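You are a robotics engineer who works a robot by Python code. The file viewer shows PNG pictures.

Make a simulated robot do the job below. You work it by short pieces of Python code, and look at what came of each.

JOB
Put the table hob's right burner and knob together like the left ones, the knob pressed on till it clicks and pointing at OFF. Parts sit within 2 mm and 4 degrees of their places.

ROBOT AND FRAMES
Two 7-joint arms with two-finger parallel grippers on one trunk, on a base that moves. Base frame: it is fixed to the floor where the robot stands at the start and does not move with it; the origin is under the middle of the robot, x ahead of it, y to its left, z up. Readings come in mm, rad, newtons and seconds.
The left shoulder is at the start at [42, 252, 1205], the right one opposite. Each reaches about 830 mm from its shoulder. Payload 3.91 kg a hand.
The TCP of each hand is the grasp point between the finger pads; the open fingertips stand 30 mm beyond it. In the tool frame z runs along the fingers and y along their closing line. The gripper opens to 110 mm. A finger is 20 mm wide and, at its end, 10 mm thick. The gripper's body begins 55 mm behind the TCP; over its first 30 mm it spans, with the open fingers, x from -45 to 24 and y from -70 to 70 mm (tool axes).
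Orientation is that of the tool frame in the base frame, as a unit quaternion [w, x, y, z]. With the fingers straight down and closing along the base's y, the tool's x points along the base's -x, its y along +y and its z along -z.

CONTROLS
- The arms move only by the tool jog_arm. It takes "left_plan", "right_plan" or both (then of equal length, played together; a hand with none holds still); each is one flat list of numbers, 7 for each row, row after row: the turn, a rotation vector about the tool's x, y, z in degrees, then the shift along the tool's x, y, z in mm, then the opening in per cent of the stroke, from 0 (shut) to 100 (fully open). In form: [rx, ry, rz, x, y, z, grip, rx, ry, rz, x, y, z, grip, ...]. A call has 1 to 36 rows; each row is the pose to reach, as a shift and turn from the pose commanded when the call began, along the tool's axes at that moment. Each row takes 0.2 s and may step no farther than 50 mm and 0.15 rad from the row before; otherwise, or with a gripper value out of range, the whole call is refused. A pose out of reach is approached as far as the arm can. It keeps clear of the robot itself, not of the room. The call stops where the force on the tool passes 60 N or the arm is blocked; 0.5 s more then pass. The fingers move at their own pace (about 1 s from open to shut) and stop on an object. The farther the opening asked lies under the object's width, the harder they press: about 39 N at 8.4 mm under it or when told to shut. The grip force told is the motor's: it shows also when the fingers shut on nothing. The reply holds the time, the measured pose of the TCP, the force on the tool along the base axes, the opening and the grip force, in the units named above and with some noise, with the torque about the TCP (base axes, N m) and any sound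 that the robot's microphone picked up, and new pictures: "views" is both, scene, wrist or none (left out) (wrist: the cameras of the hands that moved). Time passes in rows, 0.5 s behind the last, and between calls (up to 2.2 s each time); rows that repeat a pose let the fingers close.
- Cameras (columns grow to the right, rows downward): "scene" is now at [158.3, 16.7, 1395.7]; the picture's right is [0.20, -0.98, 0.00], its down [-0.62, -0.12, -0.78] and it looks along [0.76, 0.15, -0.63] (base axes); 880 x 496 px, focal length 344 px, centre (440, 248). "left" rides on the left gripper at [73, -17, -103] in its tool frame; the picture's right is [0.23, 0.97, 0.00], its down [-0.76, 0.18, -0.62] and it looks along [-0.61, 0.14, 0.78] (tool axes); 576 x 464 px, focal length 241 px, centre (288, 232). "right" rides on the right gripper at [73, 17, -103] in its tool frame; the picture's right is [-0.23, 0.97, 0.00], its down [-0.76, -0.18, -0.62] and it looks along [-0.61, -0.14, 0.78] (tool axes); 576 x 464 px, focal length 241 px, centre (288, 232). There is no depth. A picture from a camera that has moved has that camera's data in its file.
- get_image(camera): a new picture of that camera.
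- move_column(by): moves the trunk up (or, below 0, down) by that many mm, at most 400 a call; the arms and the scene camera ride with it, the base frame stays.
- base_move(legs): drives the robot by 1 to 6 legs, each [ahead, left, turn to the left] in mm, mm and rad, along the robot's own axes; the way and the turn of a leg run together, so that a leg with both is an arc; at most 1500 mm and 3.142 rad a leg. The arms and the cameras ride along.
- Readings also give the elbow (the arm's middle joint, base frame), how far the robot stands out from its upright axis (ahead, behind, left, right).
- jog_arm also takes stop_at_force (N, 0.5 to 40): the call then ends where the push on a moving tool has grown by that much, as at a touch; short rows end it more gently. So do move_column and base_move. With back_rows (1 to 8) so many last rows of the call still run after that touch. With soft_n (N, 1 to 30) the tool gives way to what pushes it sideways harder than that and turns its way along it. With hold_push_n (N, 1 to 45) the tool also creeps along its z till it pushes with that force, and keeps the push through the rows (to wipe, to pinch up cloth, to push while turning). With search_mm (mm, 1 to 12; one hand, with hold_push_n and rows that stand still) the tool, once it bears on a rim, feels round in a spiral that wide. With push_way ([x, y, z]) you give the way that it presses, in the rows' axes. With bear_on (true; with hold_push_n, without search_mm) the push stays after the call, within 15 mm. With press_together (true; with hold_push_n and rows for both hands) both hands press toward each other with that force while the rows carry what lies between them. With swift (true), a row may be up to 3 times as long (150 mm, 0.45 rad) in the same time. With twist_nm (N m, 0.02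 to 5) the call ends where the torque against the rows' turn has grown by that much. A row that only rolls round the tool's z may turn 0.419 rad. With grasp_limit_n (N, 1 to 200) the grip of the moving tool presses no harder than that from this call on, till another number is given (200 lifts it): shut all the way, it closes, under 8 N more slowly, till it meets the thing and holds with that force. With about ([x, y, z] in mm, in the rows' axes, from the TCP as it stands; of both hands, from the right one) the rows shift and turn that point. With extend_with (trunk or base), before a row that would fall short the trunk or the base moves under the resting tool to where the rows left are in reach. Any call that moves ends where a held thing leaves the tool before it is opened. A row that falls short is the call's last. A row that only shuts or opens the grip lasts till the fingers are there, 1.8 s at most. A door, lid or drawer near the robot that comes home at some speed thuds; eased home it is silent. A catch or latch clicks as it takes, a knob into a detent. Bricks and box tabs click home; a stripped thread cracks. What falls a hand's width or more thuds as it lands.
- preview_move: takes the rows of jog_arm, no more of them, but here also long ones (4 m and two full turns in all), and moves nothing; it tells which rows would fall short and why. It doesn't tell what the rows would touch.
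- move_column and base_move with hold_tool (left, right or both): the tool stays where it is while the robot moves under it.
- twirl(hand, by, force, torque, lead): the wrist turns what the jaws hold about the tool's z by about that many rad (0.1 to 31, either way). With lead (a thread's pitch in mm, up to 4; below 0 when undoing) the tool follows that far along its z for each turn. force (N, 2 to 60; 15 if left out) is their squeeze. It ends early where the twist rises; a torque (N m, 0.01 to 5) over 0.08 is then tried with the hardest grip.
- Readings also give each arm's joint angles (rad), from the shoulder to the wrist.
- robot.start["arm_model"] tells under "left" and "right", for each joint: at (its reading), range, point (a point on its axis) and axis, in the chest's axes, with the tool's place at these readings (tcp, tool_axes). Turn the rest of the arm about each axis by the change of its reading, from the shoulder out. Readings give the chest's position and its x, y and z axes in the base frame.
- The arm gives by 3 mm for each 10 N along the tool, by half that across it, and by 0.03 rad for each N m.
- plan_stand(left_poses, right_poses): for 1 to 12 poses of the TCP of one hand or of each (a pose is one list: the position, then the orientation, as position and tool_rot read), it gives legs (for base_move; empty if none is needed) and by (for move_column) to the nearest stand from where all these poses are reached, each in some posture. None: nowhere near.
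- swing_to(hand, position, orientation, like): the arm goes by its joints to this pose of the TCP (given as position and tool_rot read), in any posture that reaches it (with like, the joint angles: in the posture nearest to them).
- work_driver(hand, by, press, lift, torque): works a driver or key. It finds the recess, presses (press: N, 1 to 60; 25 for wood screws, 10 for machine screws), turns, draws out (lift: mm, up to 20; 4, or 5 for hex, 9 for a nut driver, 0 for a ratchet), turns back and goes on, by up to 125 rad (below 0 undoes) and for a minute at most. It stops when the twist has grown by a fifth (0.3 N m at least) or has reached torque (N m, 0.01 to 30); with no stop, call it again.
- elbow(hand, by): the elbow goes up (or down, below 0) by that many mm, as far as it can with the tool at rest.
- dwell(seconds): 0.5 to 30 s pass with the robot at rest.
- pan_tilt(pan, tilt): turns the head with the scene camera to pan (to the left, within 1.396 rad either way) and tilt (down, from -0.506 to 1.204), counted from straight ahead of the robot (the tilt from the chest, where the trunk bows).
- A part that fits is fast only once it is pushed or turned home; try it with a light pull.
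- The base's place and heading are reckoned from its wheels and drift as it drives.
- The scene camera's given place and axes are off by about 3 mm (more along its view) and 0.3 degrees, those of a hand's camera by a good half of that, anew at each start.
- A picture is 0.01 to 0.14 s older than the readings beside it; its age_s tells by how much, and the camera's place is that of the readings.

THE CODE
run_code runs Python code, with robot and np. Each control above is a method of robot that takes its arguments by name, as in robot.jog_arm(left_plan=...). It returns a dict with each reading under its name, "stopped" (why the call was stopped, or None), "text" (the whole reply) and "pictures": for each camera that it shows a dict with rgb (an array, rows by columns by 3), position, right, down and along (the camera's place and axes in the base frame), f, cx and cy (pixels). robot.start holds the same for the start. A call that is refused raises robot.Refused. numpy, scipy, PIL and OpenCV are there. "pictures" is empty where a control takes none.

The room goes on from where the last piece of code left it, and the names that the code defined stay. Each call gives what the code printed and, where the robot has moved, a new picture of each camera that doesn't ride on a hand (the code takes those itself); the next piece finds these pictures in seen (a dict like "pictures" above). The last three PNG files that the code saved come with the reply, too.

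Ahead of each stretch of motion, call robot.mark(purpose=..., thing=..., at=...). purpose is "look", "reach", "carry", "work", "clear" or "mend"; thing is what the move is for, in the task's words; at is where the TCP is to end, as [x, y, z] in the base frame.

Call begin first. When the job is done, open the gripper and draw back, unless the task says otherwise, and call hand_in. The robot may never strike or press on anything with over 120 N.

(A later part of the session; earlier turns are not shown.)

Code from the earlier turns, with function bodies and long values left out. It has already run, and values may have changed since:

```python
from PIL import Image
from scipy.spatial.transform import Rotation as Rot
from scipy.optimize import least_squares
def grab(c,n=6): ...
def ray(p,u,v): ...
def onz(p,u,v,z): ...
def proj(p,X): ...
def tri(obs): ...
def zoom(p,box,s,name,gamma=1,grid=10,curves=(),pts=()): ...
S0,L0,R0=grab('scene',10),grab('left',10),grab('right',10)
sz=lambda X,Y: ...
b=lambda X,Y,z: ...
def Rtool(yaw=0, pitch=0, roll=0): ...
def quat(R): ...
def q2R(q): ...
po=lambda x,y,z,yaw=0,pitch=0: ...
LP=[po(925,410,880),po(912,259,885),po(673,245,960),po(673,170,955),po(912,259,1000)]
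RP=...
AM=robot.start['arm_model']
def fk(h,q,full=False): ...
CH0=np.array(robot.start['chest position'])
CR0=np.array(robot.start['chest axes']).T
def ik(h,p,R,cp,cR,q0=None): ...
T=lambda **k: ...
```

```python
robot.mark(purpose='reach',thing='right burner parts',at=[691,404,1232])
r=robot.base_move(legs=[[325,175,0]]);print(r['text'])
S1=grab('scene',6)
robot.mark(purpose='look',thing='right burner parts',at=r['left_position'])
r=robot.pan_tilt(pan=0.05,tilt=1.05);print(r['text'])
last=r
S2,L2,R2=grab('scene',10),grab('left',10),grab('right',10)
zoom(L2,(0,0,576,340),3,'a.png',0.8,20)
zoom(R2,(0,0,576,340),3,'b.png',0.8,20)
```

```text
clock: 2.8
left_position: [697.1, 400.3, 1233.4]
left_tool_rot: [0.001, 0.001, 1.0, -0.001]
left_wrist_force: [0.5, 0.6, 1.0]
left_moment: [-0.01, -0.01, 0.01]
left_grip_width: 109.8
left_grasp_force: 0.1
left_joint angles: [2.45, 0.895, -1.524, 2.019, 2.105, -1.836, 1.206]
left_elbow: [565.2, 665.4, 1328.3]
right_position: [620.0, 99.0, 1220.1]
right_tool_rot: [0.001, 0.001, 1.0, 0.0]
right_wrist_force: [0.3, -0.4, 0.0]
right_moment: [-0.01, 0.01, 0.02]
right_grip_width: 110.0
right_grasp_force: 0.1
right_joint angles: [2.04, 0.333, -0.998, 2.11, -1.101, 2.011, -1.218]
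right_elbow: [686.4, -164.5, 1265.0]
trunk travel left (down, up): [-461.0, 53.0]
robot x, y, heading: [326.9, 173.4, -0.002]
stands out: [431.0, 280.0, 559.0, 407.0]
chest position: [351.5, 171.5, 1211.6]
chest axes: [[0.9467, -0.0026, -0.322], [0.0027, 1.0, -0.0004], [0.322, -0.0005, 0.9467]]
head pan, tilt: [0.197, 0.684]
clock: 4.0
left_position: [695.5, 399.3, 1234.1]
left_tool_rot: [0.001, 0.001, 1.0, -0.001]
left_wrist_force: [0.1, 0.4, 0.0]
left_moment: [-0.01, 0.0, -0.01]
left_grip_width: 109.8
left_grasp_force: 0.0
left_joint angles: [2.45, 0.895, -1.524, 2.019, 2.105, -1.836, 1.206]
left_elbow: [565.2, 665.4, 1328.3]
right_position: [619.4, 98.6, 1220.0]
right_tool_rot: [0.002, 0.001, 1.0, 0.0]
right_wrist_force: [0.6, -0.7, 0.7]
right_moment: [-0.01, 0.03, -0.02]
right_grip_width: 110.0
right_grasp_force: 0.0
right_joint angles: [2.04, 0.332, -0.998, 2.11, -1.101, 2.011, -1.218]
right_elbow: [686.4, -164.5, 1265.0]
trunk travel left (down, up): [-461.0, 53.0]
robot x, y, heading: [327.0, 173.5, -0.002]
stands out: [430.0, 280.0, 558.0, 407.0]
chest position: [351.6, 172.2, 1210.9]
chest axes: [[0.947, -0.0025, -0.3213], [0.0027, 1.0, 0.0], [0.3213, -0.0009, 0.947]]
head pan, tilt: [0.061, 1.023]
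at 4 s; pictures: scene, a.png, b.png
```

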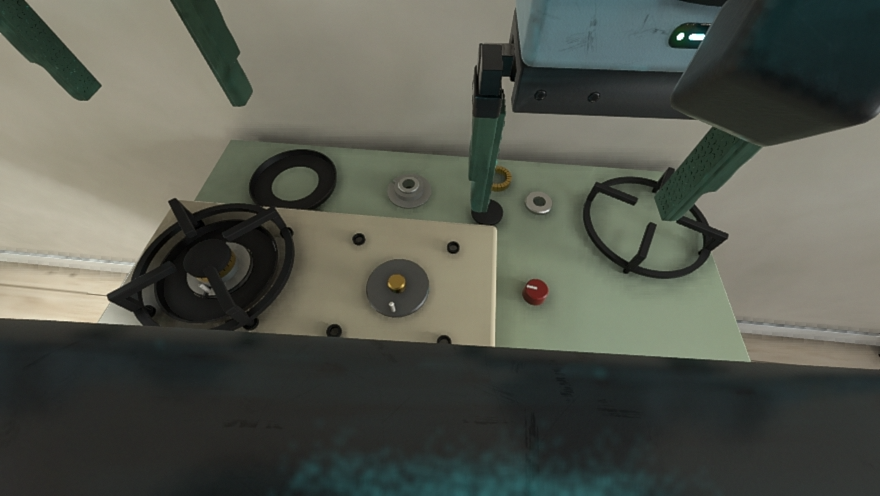

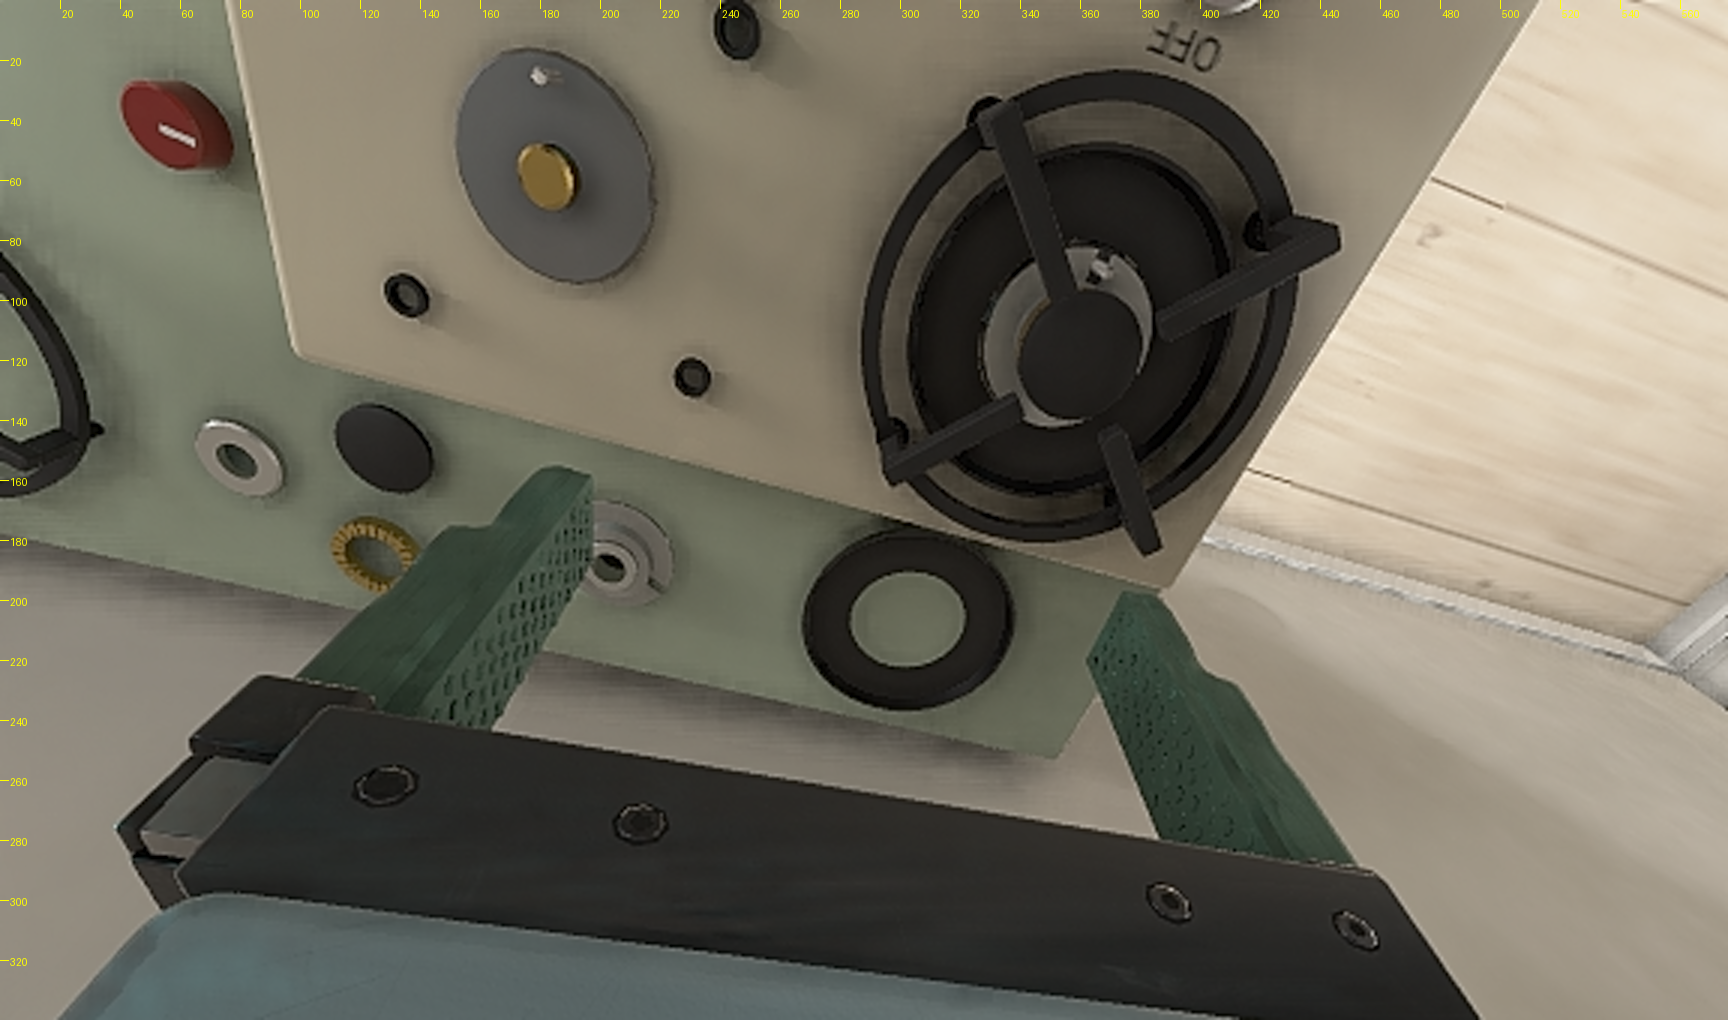

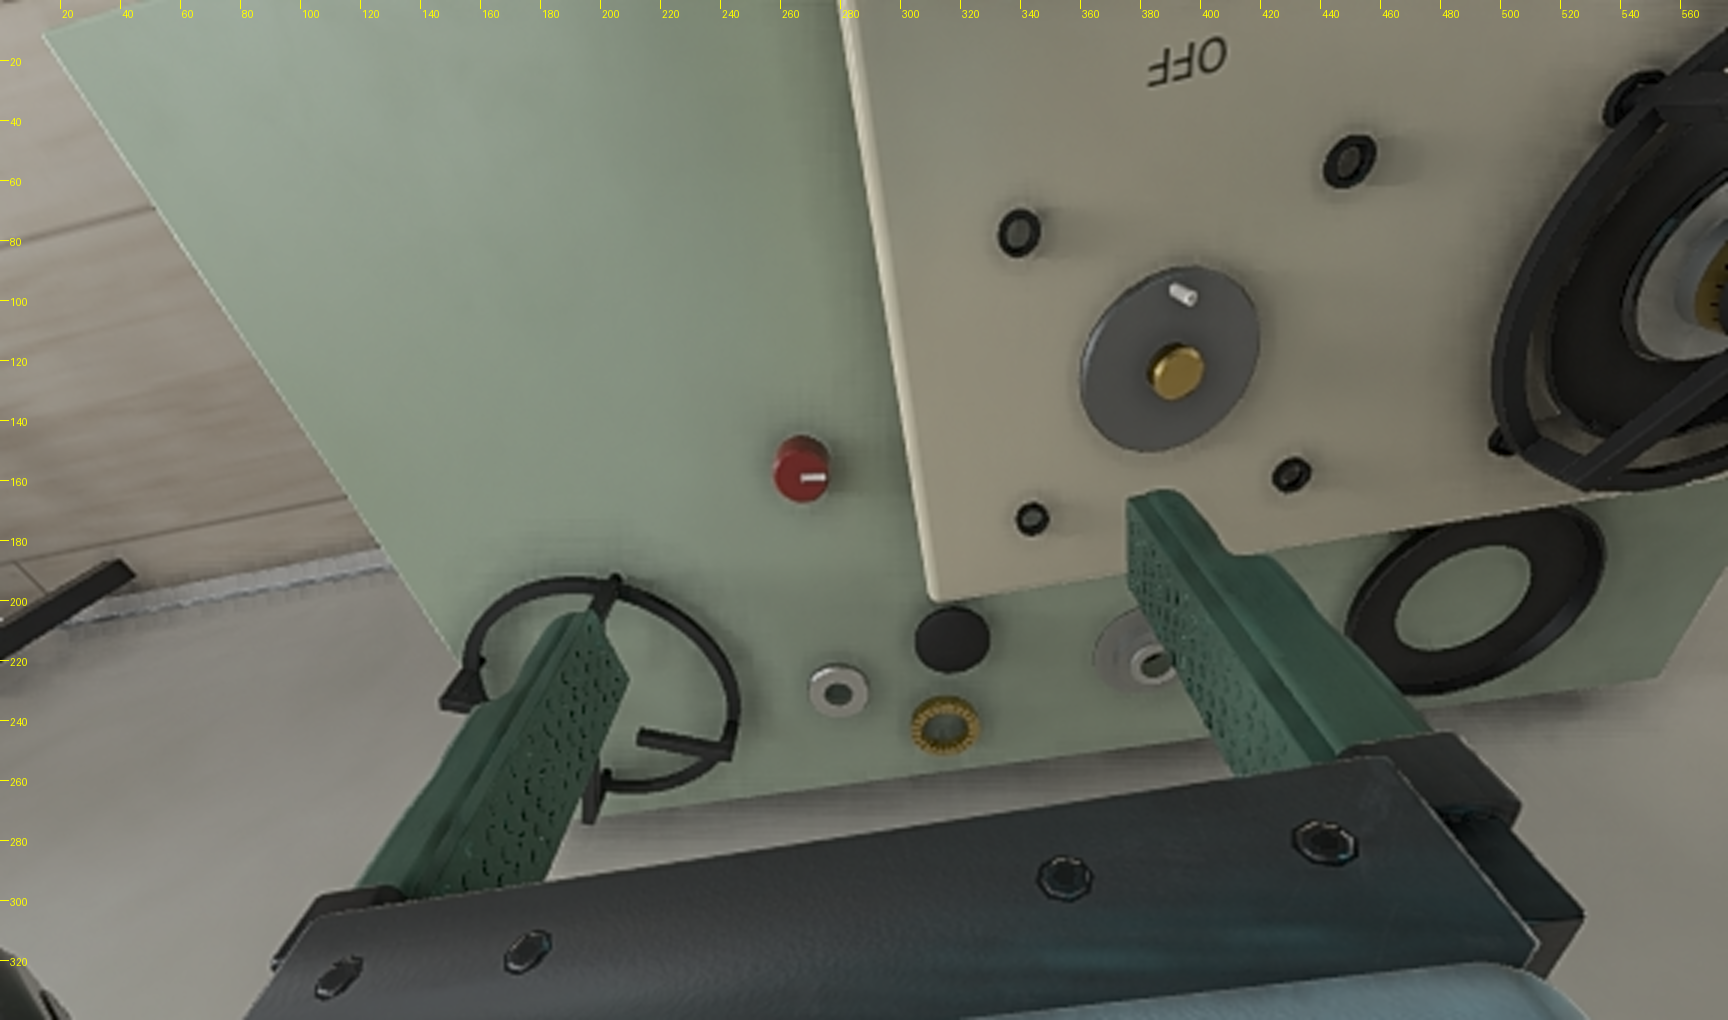

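```python
for c in['scene','left','right']:
    for i in range(3):
        p=robot.get_image(camera=c)['pictures'][c];print(c,p['position'],p['along'],p['right'])
zoom(S2,(235,135,445,345),7,'a.png',0.6,10)
zoom(S2,(430,150,740,350),6,'b.png',0.6,10)
zoom(S2,(100,190,310,340),8,'c.png',0.5,10)
```

```text
scene [ 470.7  175.1 1369.3] [ 0.5199  0.0301 -0.8537] [ 0.0578 -0.9983  0.    ]
scene [ 470.7  175.1 1369.3] [ 0.5199  0.0301 -0.8537] [ 0.0578 -0.9983  0.    ]
scene [ 470.7  175.1 1369.3] [ 0.5199  0.0301 -0.8537] [ 0.0578 -0.9983  0.    ]
left [ 622.7  384.2 1336.9] [ 0.6075  0.1411 -0.7817] [-0.2282  0.9737 -0.0016]
left [ 622.7  384.2 1336.9] [ 0.6075  0.1411 -0.7817] [-0.2282  0.9737 -0.0016]
left [ 622.7  384.2 1336.9] [ 0.6075  0.1411 -0.7817] [-0.2282  0.9737 -0.0016]
right [ 544.8  116.4 1323.3] [ 0.6075 -0.1426 -0.7814] [2.294e-01 9.733e-01 8.000e-04]
right [ 544.8  116.4 1323.3] [ 0.6075 -0.1426 -0.7814] [2.294e-01 9.733e-01 8.000e-04]
right [ 544.8  116.4 1323.3] [ 0.6075 -0.1426 -0.7814] [2.294e-01 9.733e-01 8.000e-04]
at 4 s; pictures: a.png, b.png, c.png
```

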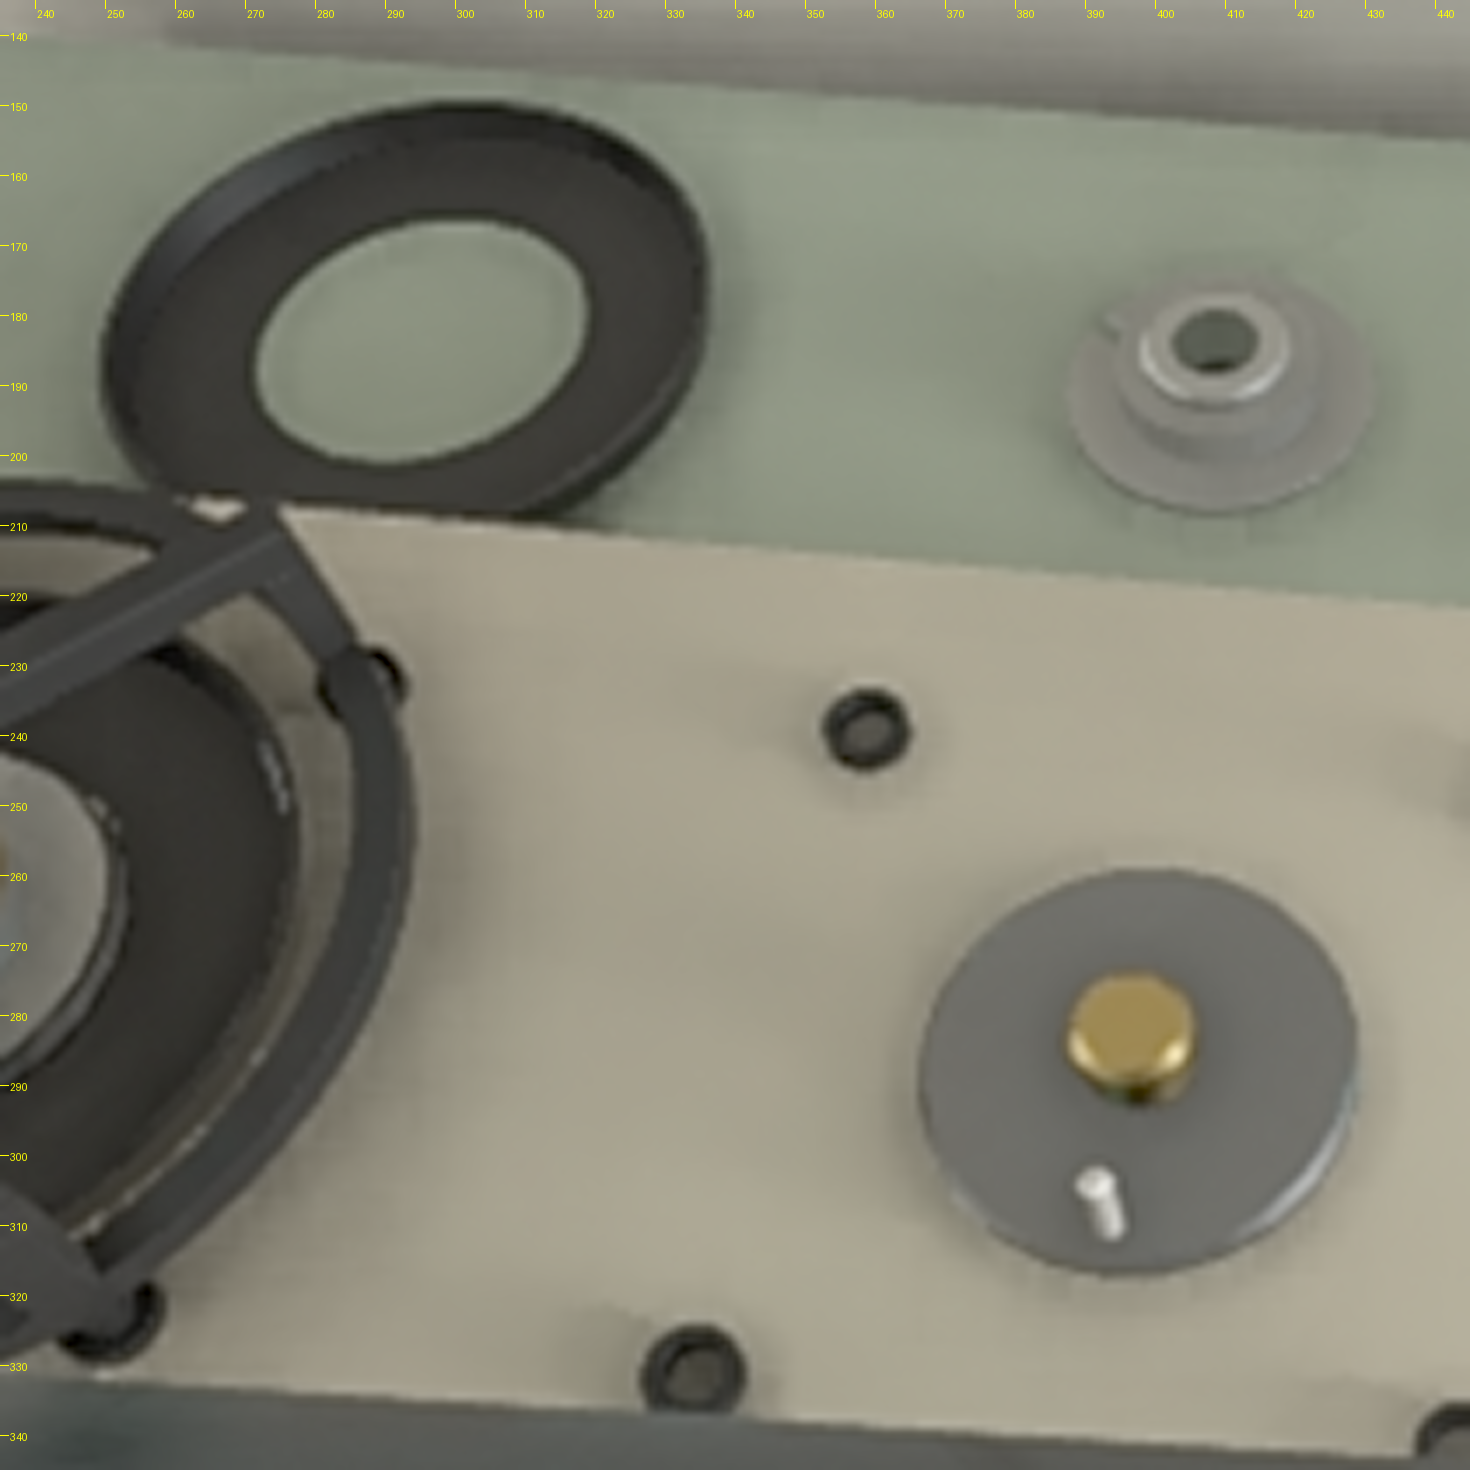

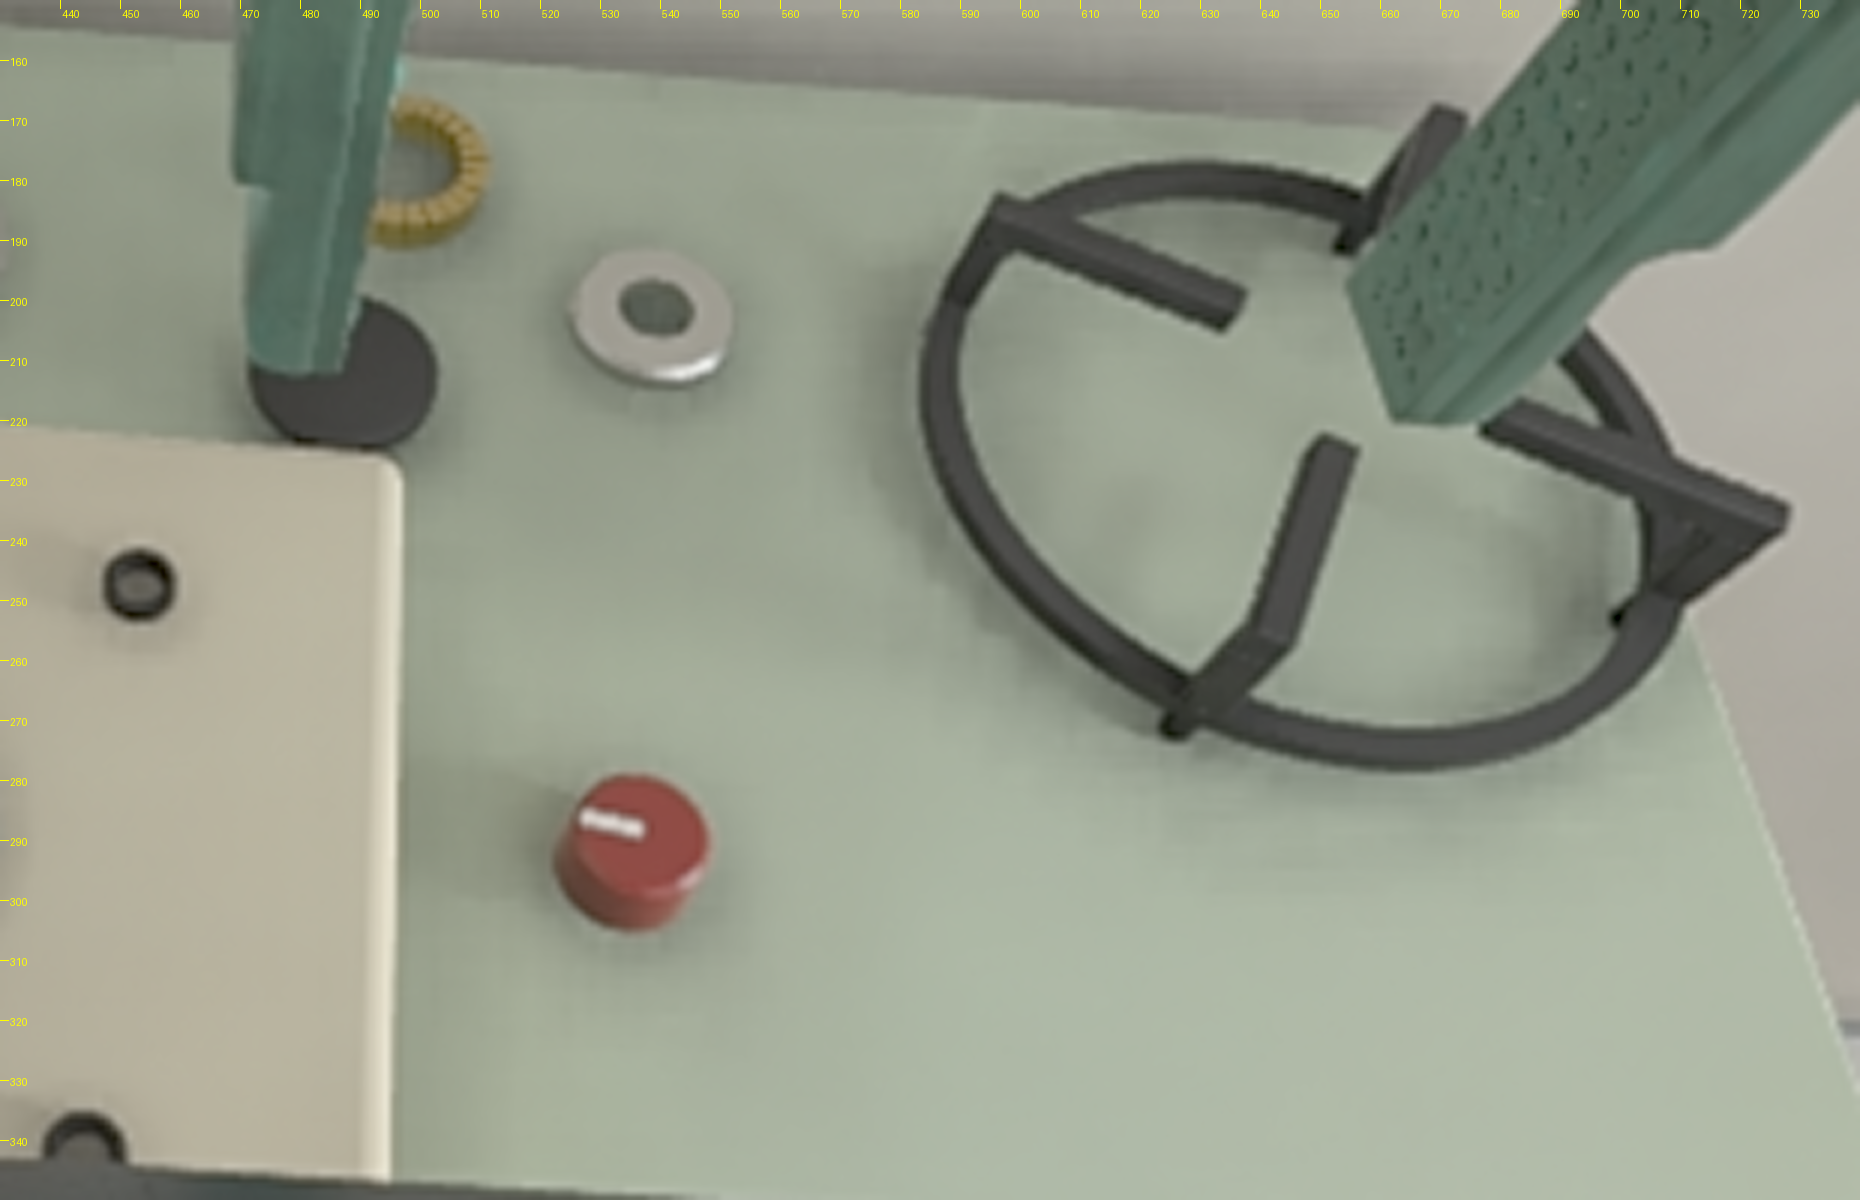

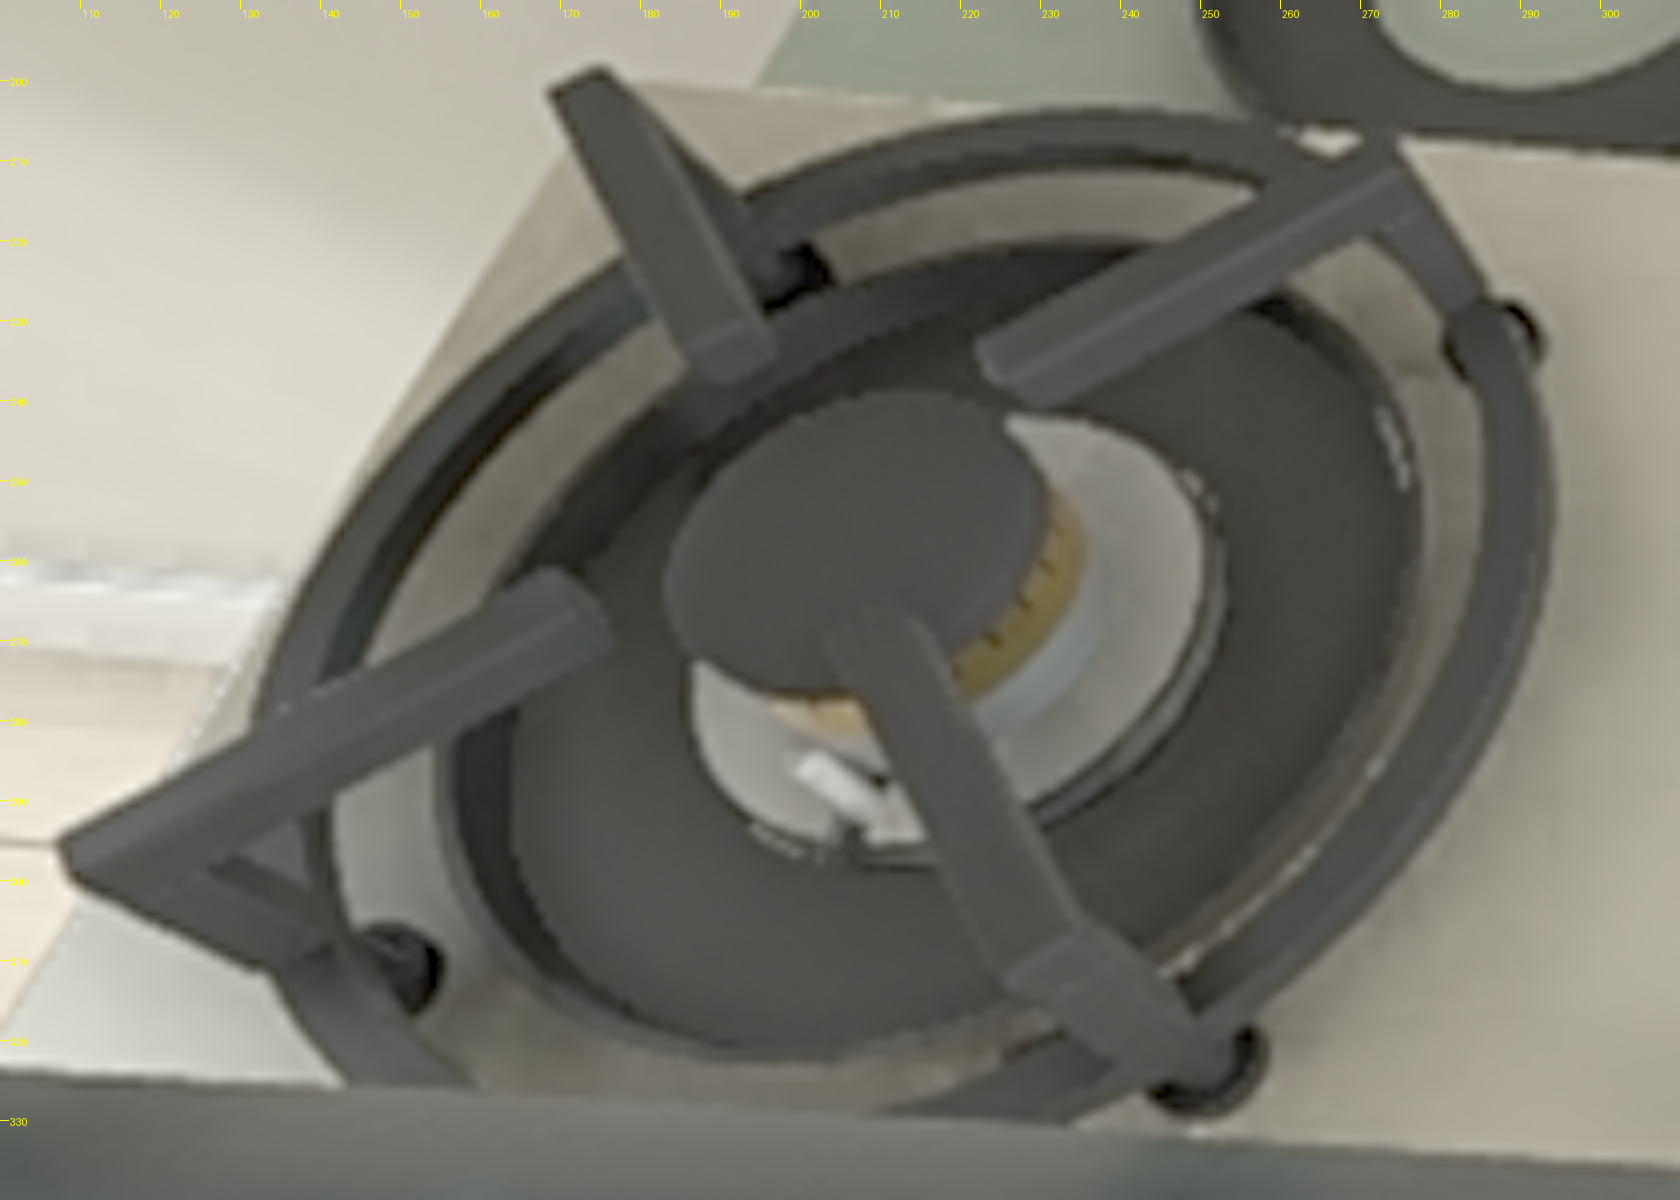

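```python
from scipy.ndimage import map_coordinates,gaussian_filter
def circ(c,r,n=72,a0=0,a1=360):
    a=np.radians(np.linspace(a0,a1,n,endpoint=False));return np.array(c,float)+r*np.c_[np.cos(a),np.sin(a),0*a]
def samp(p,q):
    A=p.get('fl',p['rgb']).astype(float)
    return np.stack([map_coordinates(A[...,k],[q[...,1]-.5,q[...,0]-.5],order=3,mode='nearest') for k in range(3)],-1)
def edges(p,q,nrm,w,sign=0,wt=None):
    s=np.arange(-w-.5,w+.51,.1)
    V=samp(p,q[:,None]+s[None,:,None]*nrm[:,None])
    G=V[:,10:]-V[:,:-10];ss=s[5:-5]
    if wt is not None: g=G@np.array(wt)
    elif sign: g=sign*G.mean(-1)
    else: g=np.linalg.norm(G,axis=-1)/1.73
    k=g.argmax(1);gm=g.max(1)
    ok=(k>0)&(k<len(ss)-1)
    return q+ss[k][:,None]*nrm,gm*ok
def fitc(p,c,r,w=2.5,sign=0,a0=0,a1=360,it=3,fixr=False,gmin=6,wt=None,n=90):
    c=np.array(c,float)
    for i in range(it):
        q=proj(p,circ(c,r,n,a0,a1));t=proj(p,circ(c,r,n,a0+.1,a1+.1))-q
        nr=np.c_[t[:,1],-t[:,0]];nr/=np.linalg.norm(nr,axis=1)[:,None]
        nr*=np.sign(((q-proj(p,c))*nr).sum(1))[:,None]
        e,g=edges(p,q,nr,w if i<it-1 else min(w,1.2),sign,wt)
        H,W=p['rgb'].shape[:2]
        ok=(g>gmin)&(e[:,0]>1)&(e[:,1]>1)&(e[:,0]<W-1)&(e[:,1]<H-1)
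        X=np.array([onz(p,u,v,c[2]) for u,v in e[ok]])
        sc=np.linalg.norm(c-p['position'])/p['f']
        s=least_squares(lambda x:np.hypot(X[:,0]-x[0],X[:,1]-x[1])-(r if fixr else x[2]),[c[0],c[1],r],loss='cauchy',f_scale=.3*sc)
        c[:2]=s.x[:2]
        if not fixr:r=s.x[2]
    return dict(c=c.copy(),r=r,uv=proj(p,c),n=int(ok.sum()),res=float(np.median(abs(s.fun))),e=e[ok][abs(s.fun)<.7*sc])
def show(n,f): print(n,f['c'].round(1),'r',round(f['r'],2),'n',f['n'],'res',round(f['res'],2))
V={'S0':S0,'L0':L0,'R0':R0,'S2':S2,'L2':L2,'R2':R2}
init={
'plate':(923,42.5,{'S0':(381.4,257.1),'L0':(263.8,246.3),'S2':(397.7,287.3),'L2':(185.5,57),'R2':(389.5,121)}),
'sFL':(923,9.8,{'S0':(333.7,274.1),'L0':(303.4,230.2),'R0':(509,223.5),'S2':(334,331.5),'L2':(245.7,10),'R2':(450,53.7)}),
'sFR':(923,9.8,{'S0':(403.5,286.7),'L0':(237.5,215.4),'R2':(339.7,77.7)}),
'sBL':(923,9.8,{'S0':(363.4,231.7),'S2':(358.8,239.1),'L2':(230.7,125.7),'R2':(430.3,158)}),
'sBR':(923,9.8,{'S0':(424.3,241),'S2':(453.3,247.5),'L2':(135.5,98.3),'R2':(344,172.8)}),
'trayhole':(849,44,{'S2':(295.2,183.5),'L2':(302.5,207),'R2':(487.5,199.5)}),
'cap':(852,27,{'S0':(458.9,235.7),'S2':(487,211.7),'L2':(128,149.5),'R2':(317.5,213.5)}),
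'bezel':(852,25,{'S0':(497.7,234.5),'S2':(538.7,202.8),'L2':(80,152.5),'R2':(279.5,230)}),
'crown':(853,28,{'S0':(470.3,218.3),'S2':(497.5,178.5),'L2':(125,185),'R2':(315,242)}),
'jet':(945,11.5,{'S0':(380.9,251),'L0':(263.5,251),'S2':(396.5,282.3),'L2':(182.3,59),'R2':(392.5,124)}),
}
OBS={}
for n,(z,r_,d) in init.items():
    for v,uv in d.items():
        f=fitc(V[v],onz(V[v],*uv,z),r_,w=2 if r_>20 else 1.3);show(n+' '+v,f);OBS[n,v]=f['uv']
    print('   =>',tri([(V[v],*OBS[n,v]) for v in d if v[1]=='2']) if n!='sFR' else '')
```

```text
plate S0 [673.  244.8 923. ] r 45.91 n 90 res 0.73
plate L0 [670.  244.3 923. ] r 44.86 n 89 res 0.38
plate S2 [674.5 247.  923. ] r 45.33 n 86 res 0.28
plate L2 [675.6 249.5 923. ] r 44.75 n 85 res 0.29
plate R2 [679.1 247.6 923. ] r 45.33 n 90 res 0.37
   => (array([677.3, 248.1, 920. ]), [array([-0.3, -1. ]), array([-0.3,  1.1]), array([-0.3, -1.8])])
sFL S0 [605.  321.8 923. ] r 10.88 n 90 res 0.93
sFL L0 [602.8 319.6 923. ] r 10.53 n 90 res 0.55
sFL R0 [608.7 320.8 923. ] r 9.49 n 62 res 0.28
sFL S2 [605.5 323.7 923. ] r 9.88 n 77 res 0.25
sFL L2 [606.5 324.8 923. ] r 9.86 n 74 res 0.13
sFL R2 [609.3 324.  923. ] r 10.62 n 90 res 0.43
   => (array([607.4, 324.5, 921.4]), [array([-0., -1.]), array([-0.1,  0.9]), array([ 0., -2.])])
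sFR S0 [598.  175.6 923. ] r 10.73 n 90 res 0.84
sFR L0 [596.5 176.1 923. ] r 10.86 n 90 res 0.66
sFR R2 [602.7 177.9 923. ] r 9.88 n 90 res 0.15
   => 
sBL S0 [750.6 315.  923. ] r 11.32 n 86 res 0.78
sBL S2 [751.2 316.8 923. ] r 10.57 n 90 res 0.56
sBL L2 [751.  318.2 923. ] r 10.12 n 90 res 0.32
sBL R2 [755.5 317.4 923. ] r 10.76 n 90 res 0.63
   => (array([753. , 317.5, 922. ]), [array([-0.1, -0.7]), array([-0.4,  1. ]), array([-0. , -1.6])])
sBR S0 [744.2 169.5 923. ] r 10.77 n 90 res 0.96
sBR S2 [744.4 170.9 923. ] r 10.42 n 90 res 0.48
sBR L2 [744.4 173.4 923. ] r 10.58 n 90 res 0.41
sBR R2 [748.8 171.3 923. ] r 10.3 n 90 res 0.46
   => (array([746.8, 171.4, 920.8]), [array([-0.3, -0.6]), array([-0.4,  1.1]), array([-0.3, -1.5])])
trayhole S2 [922.7 491.2 849. ] r 45.5 n 90 res 0.26
trayhole L2 [920.1 488.9 849. ] r 45.02 n 90 res 0.25
trayhole R2 [927.9 493.1 849. ] r 45.44 n 90 res 0.32
   => (array([918.5, 487.3, 855.6]), [array([ 0.2, -0.6]), array([-0.3,  0.8]), array([ 0.2, -1.5])])
cap S0 [872.3 112.  852. ] r 32.96 n 62 res 0.78
cap S2 [870.2 109.4 852. ] r 30.87 n 68 res 0.56
cap L2 [867.  108.4 852. ] r 31.11 n 90 res 0.58
cap R2 [873.7 110.7 852. ] r 31.04 n 89 res 0.53
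   => (array([865.9, 110.7, 858.5]), [array([-0.3, -0.4]), array([-0.5,  0.9]), array([-0.2, -1.1])])
bezel S0 [895.4  10.6 852. ] r 21.62 n 68 res 0.7
bezel S2 [899.3  10.  852. ] r 26.02 n 87 res 0.4
bezel L2 [897.1  10.3 852. ] r 26.03 n 88 res 0.29
bezel R2 [903.1  10.2 852. ] r 26.02 n 90 res 0.57
   => (array([897.3,  11.4, 855.4]), [array([-0.2, -0.3]), array([-0.5,  0.8]), array([-0.2, -1. ])])
crown S0 [952.5  88.2 853. ] r 33.37 n 65 res 1.11
crown S2 [956.1  85.3 853. ] r 24.27 n 60 res 0.62
crown L2 [951.9  87.  853. ] r 24.52 n 81 res 0.85
crown R2 [959.5  89.9 853. ] r 25.04 n 73 res 0.85
   => (array([950. ,  89. , 859.8]), [array([-1.3, -0.2]), array([-0.8,  0.9]), array([-0.7, -0.9])])
jet S0 [667.6 242.5 945. ] r 12.39 n 90 res 0.29
jet L0 [665.2 243.8 945. ] r 11.9 n 89 res 0.23
jet S2 [671.4 246.  945. ] r 11.77 n 90 res 0.17
jet L2 [674.6 251.6 945. ] r 11.77 n 88 res 0.13
jet R2 [676.5 245.1 945. ] r 11.75 n 90 res 0.14
   => (array([677.1, 248. , 935.6]), [array([-0.2, -0.9]), array([-0.3,  1.1]), array([-0.2, -1.8])])
at 4 s; pictures: none, as the robot has not moved
```

```python
def corr(p,x):
    A=np.array([p['right'],p['down'],p['along']]).T
    U,_,Vt=np.linalg.svd(A);A=U@Vt
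    A2=A@Rot.from_rotvec(np.radians(x[3:6])).as_matrix()
    q=dict(p);q['position']=p['position']+A@x[:3];q['right'],q['down'],q['along']=A2.T
    return q
def drift(p,d):
    Rz=Rot.from_euler('z',d[2],degrees=True).as_matrix();q=dict(p)
    q['position']=Rz@p['position']+[d[0],d[1],0]
    for k in('right','down','along'):q[k]=Rz@p[k]
    return q
for k in[('cap','S0'),('bezel','S0'),('crown','S0'),('crown','S2'),('crown','L2'),('crown','R2')]:OBS.pop(k,None)
MT={c:np.zeros(6) for c in'SLR'};EXTRA=[]
def BA(verbose=True):
    global PT,W,MT
    names=sorted({n for n,v in OBS if sum(1 for m,_ in OBS if m==n)>1});vs=sorted({v for n,v in OBS})
    X0=[tri([(V[v],*OBS[m,v]) for m,v in OBS if m==n])[0] for n in names]
    def un(x):
        M=dict(zip('SLR',x[:18].reshape(3,6)));d=x[18:21];N=dict(zip(vs,x[21:21+6*len(vs)].reshape(-1,6)))
        Pt=dict(zip(names,x[21+6*len(vs):].reshape(-1,3)))
        Wd={v:corr(V[v],M[v[0]]+N[v]) for v in vs}
        for v in vs:
            if v[1:]=='0':Wd[v]=drift(Wd[v],d)
        return M,d,N,Pt,Wd
    def f(x):
        M,d,N,Pt,Wd=un(x)
        o=[(proj(Wd[v],Pt[n])-uv)/.3 for (n,v),uv in OBS.items() if n in Pt]
        o+=[M['S']/[3,3,4,.3,.3,.3],M['L']/[1.7,1.7,2.2,.18,.18,.18],M['R']/[1.7,1.7,2.2,.18,.18,.18],d/[5,5,.4]]
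        o+=[N[v]/[.5,.5,.5,.08,.08,.08] for v in vs]
        o+=[np.atleast_1d(e(M,Pt)) for e in EXTRA]
        return np.concatenate(o)
    s=least_squares(f,np.r_[np.zeros(21+6*len(vs)),np.ravel(X0)],loss='soft_l1',f_scale=2.5)
    MT,d,N,PT,W=un(s.x)
    sd=np.sqrt(np.diag(np.linalg.inv(s.jac.T@s.jac)))[21+6*len(vs):].reshape(-1,3)
    if verbose:
        print({k:v.round(2) for k,v in MT.items()},'drift',d.round(2),'cost',round(s.cost,1))
        for i,n in enumerate(names):print(n,PT[n].round(1),sd[i].round(1),'maxres',max((round(float(abs(proj(W[v],PT[n])-uv).max()),2),v) for (m,v),uv in OBS.items() if m==n))
BA()
a=zoom(L2,(160,145,235,215),12,None,0.6,10);b_=zoom(L2,(345,185,420,255),12,None,0.6,10)
def side(ims,name):
    im=Image.new('RGB',(sum(i.width for i in ims),max(i.height for i in ims)));x=0
    for i in ims:im.paste(i,(x,0));x+=i.width
    im.save(name)
side([a,b_],'a.png')
zoom(L2,(280,15,455,190),8,'b.png',0.5,10)
```

```text
{'S': array([-0.25, -0.47,  1.49, -0.01,  0.08, -0.04]), 'L': array([-0.08,  1.36, -1.34, -0.12,  0.05, -0.01]), 'R': array([-0.35, -1.6 ,  0.23,  0.05, -0.03, -0.1 ])} drift [-1.3   1.64  0.  ] cost 4.8
bezel [898.8  10.5 853.6] [4.2 3.  5.6] maxres (0.07, 'R2')
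cap [867.5 110.  856.3] [3.7 2.1 5.2] maxres (0.08, 'R2')
jet [677.4 247.5 934.5] [1.9 1.5 3.8] maxres (0.24, 'S0')
plate [677.7 247.6 917.8] [1.9 1.5 4. ] maxres (0.23, 'R2')
sBL [754.2 317.6 919.1] [2.4 1.7 4.1] maxres (0.06, 'S0')
sBR [747.4 170.8 919.4] [2.4 1.6 4.1] maxres (0.11, 'R2')
sFL [607.5 324.3 919.2] [1.6 1.6 3.9] maxres (0.17, 'L0')
sFR [601.1 177.6 918.8] [1.7 1.6 4. ] maxres (0.16, 'L0')
trayhole [922.6 489.9 849.6] [4.6 3.3 5.9] maxres (0.06, 'S2')
at 4 s; pictures: a.png, b.png
```

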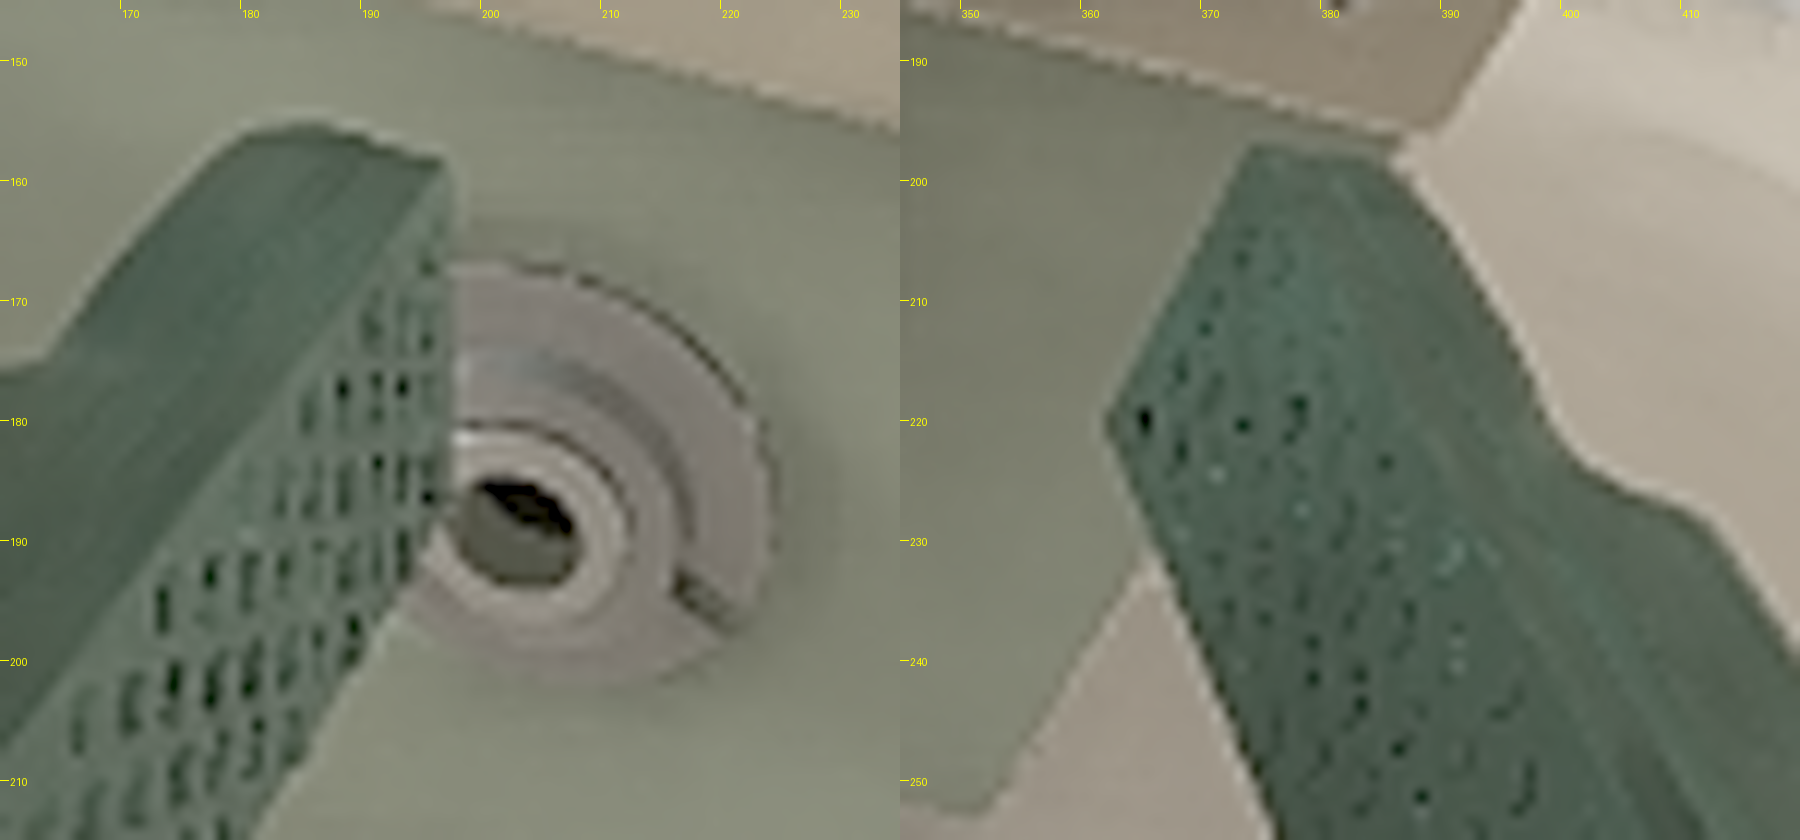

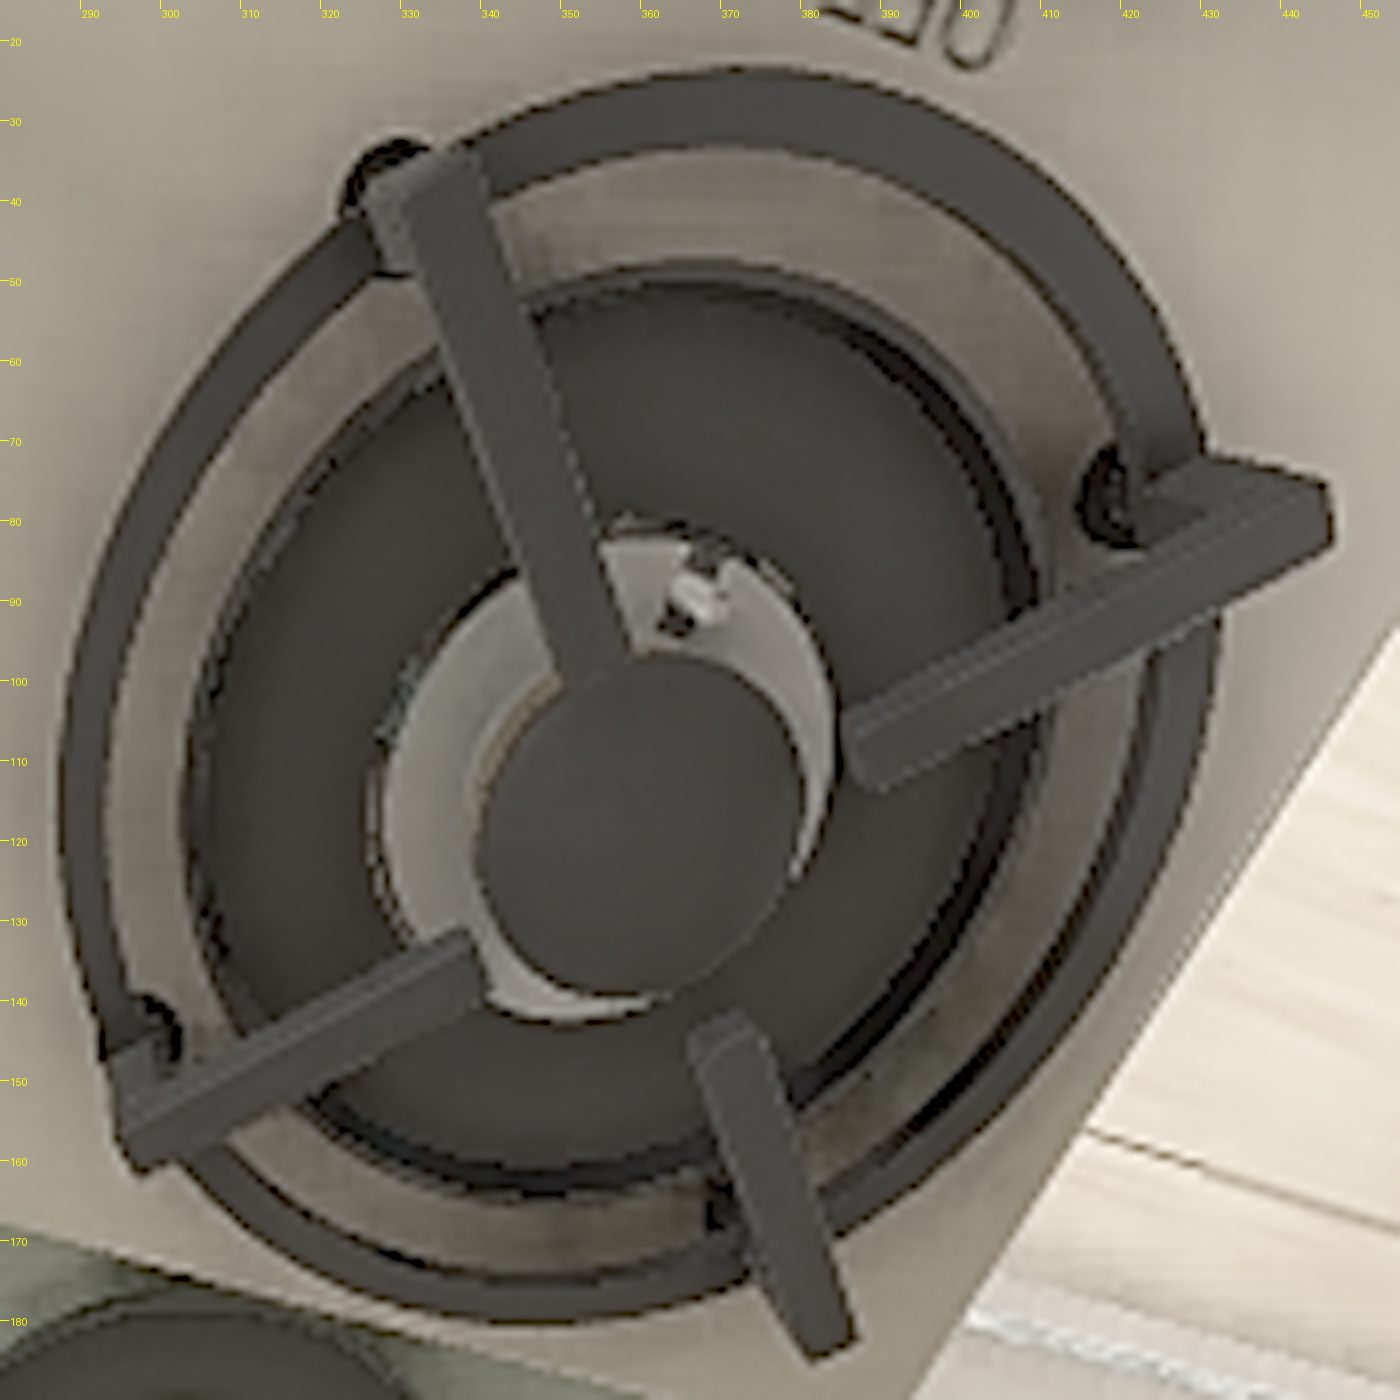

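```python
def cfit(sets,x0,model):
    # sets: list of (pic, edge pts, key); model(x)->{key:(c,r)}
    def f(x):
        m=model(x);o=[]
        for p,e,k in sets:
            c,r=m[k];D=p['along']+np.outer((e[:,0]-p['cx'])/p['f'],p['right'])+np.outer((e[:,1]-p['cy'])/p['f'],p['down'])
            X=p['position']+D*((c[2]-p['position'][2])/D[:,2])[:,None]
            o.append((np.hypot(X[:,0]-c[0],X[:,1]-c[1])-r)*p['f']/np.linalg.norm(c-p['position']))
        return np.concatenate(o)
    s=least_squares(f,x0,loss='cauchy',f_scale=.3);return s.x.round(2),round(float(np.median(abs(s.fun))),3)
c=PT['trayhole'];sets=[]
for v in['S2','L2','R2','S0']:
    p=W[v];az=np.degrees(np.arctan2(*(c-p['position'])[1::-1]))
    f=fitc(p,c+[0,0,10],80,3,1,az-70,az+(70 if v!='S0' else 10));show('top'+v,f);sets.append((p,f['e'],'top'))
    if v!='S0':
        f=fitc(p,c,45.5,2,-1,az-70,az+70);sets.append((p,f['e'],'hb'))
        f=fitc(p,c,45.5,2,-1,az+110,az+250);sets.append((p,f['e'],'ht'))
    if v in('L2','S2'):
        f=fitc(p,c,80,2,1,az+105,az+255,fixr=True);show('bot'+v,f);sets.append((p,f['e'],'bot'))
A_=np.array
x,res=cfit(sets,[c[0],c[1],848,850,45.5,860,80,80],lambda x:{'hb':(A_([x[0],x[1],x[2]]),x[4]),'ht':(A_([x[0],x[1],x[3]]),x[4]),'top':(A_([x[0],x[1],x[5]]),x[6]),'bot':(A_([x[0],x[1],x[2]]),x[7])})
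print(x,res)
side([zoom(W['L2'],(260,168,345,243),10,None,0.4),zoom(W['R2'],(443,162,541,237),10,None,0.4)],'a.png')
# fingertip corners in tool frame
Rl=q2R(last['left_tool_rot']);pl=A_(last['left_position'])
for uv in[(197.6,158.3),(197.8,186.5),(374,196.8),(361.7,220)]:
    for p in (L2,corr(L2,MT['L'])):
        o,d=ray(p,*uv);o=Rl.T@(o-pl);d=Rl.T@d;print((o+d*(30-o[2])/d[2]).round(1),end=' ')
    print()
print('slot',onz(W['L2'],219,195.5,851),onz(W['S2'],394,181,851),'base',fitc(W['S2'],onz(W['S2'],409,191,851),41,2,wt=[-1,2,-1],gmin=3)['c'])
```

```text
topS2 [923.9 491.3 859.6] r 83.72 n 90 res 0.25
botS2 [920.5 488.6 849.6] r 80 n 44 res 0.2
topL2 [923.8 490.3 859.6] r 83.71 n 90 res 0.29
botL2 [920.7 489.7 849.6] r 80 n 85 res 0.53
topR2 [924.2 492.6 859.6] r 83.28 n 90 res 0.3
topS0 [920.2 490.4 859.6] r 84.3 n 90 res 0.49
[922.78 490.23 848.46 850.18  45.75 860.45  83.93  81.32] 0.134
[  9.9 -53.1  30. ] [  8.4 -53.5  30. ] 
[ -8.3 -53.   30. ] [-10.1 -53.4  30. ] 
[ 9.8 55.3 30. ] [ 8.3 56.6 30. ] 
[-8.7 55.2 30. ] [-10.5  56.5  30. ] 
slot [935.10498562 292.89378295 851.        ] [938.39624919 294.04165758 851.        ] base [915.36936432 260.57348925 851.        ]
at 4 s; pictures: a.png
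```

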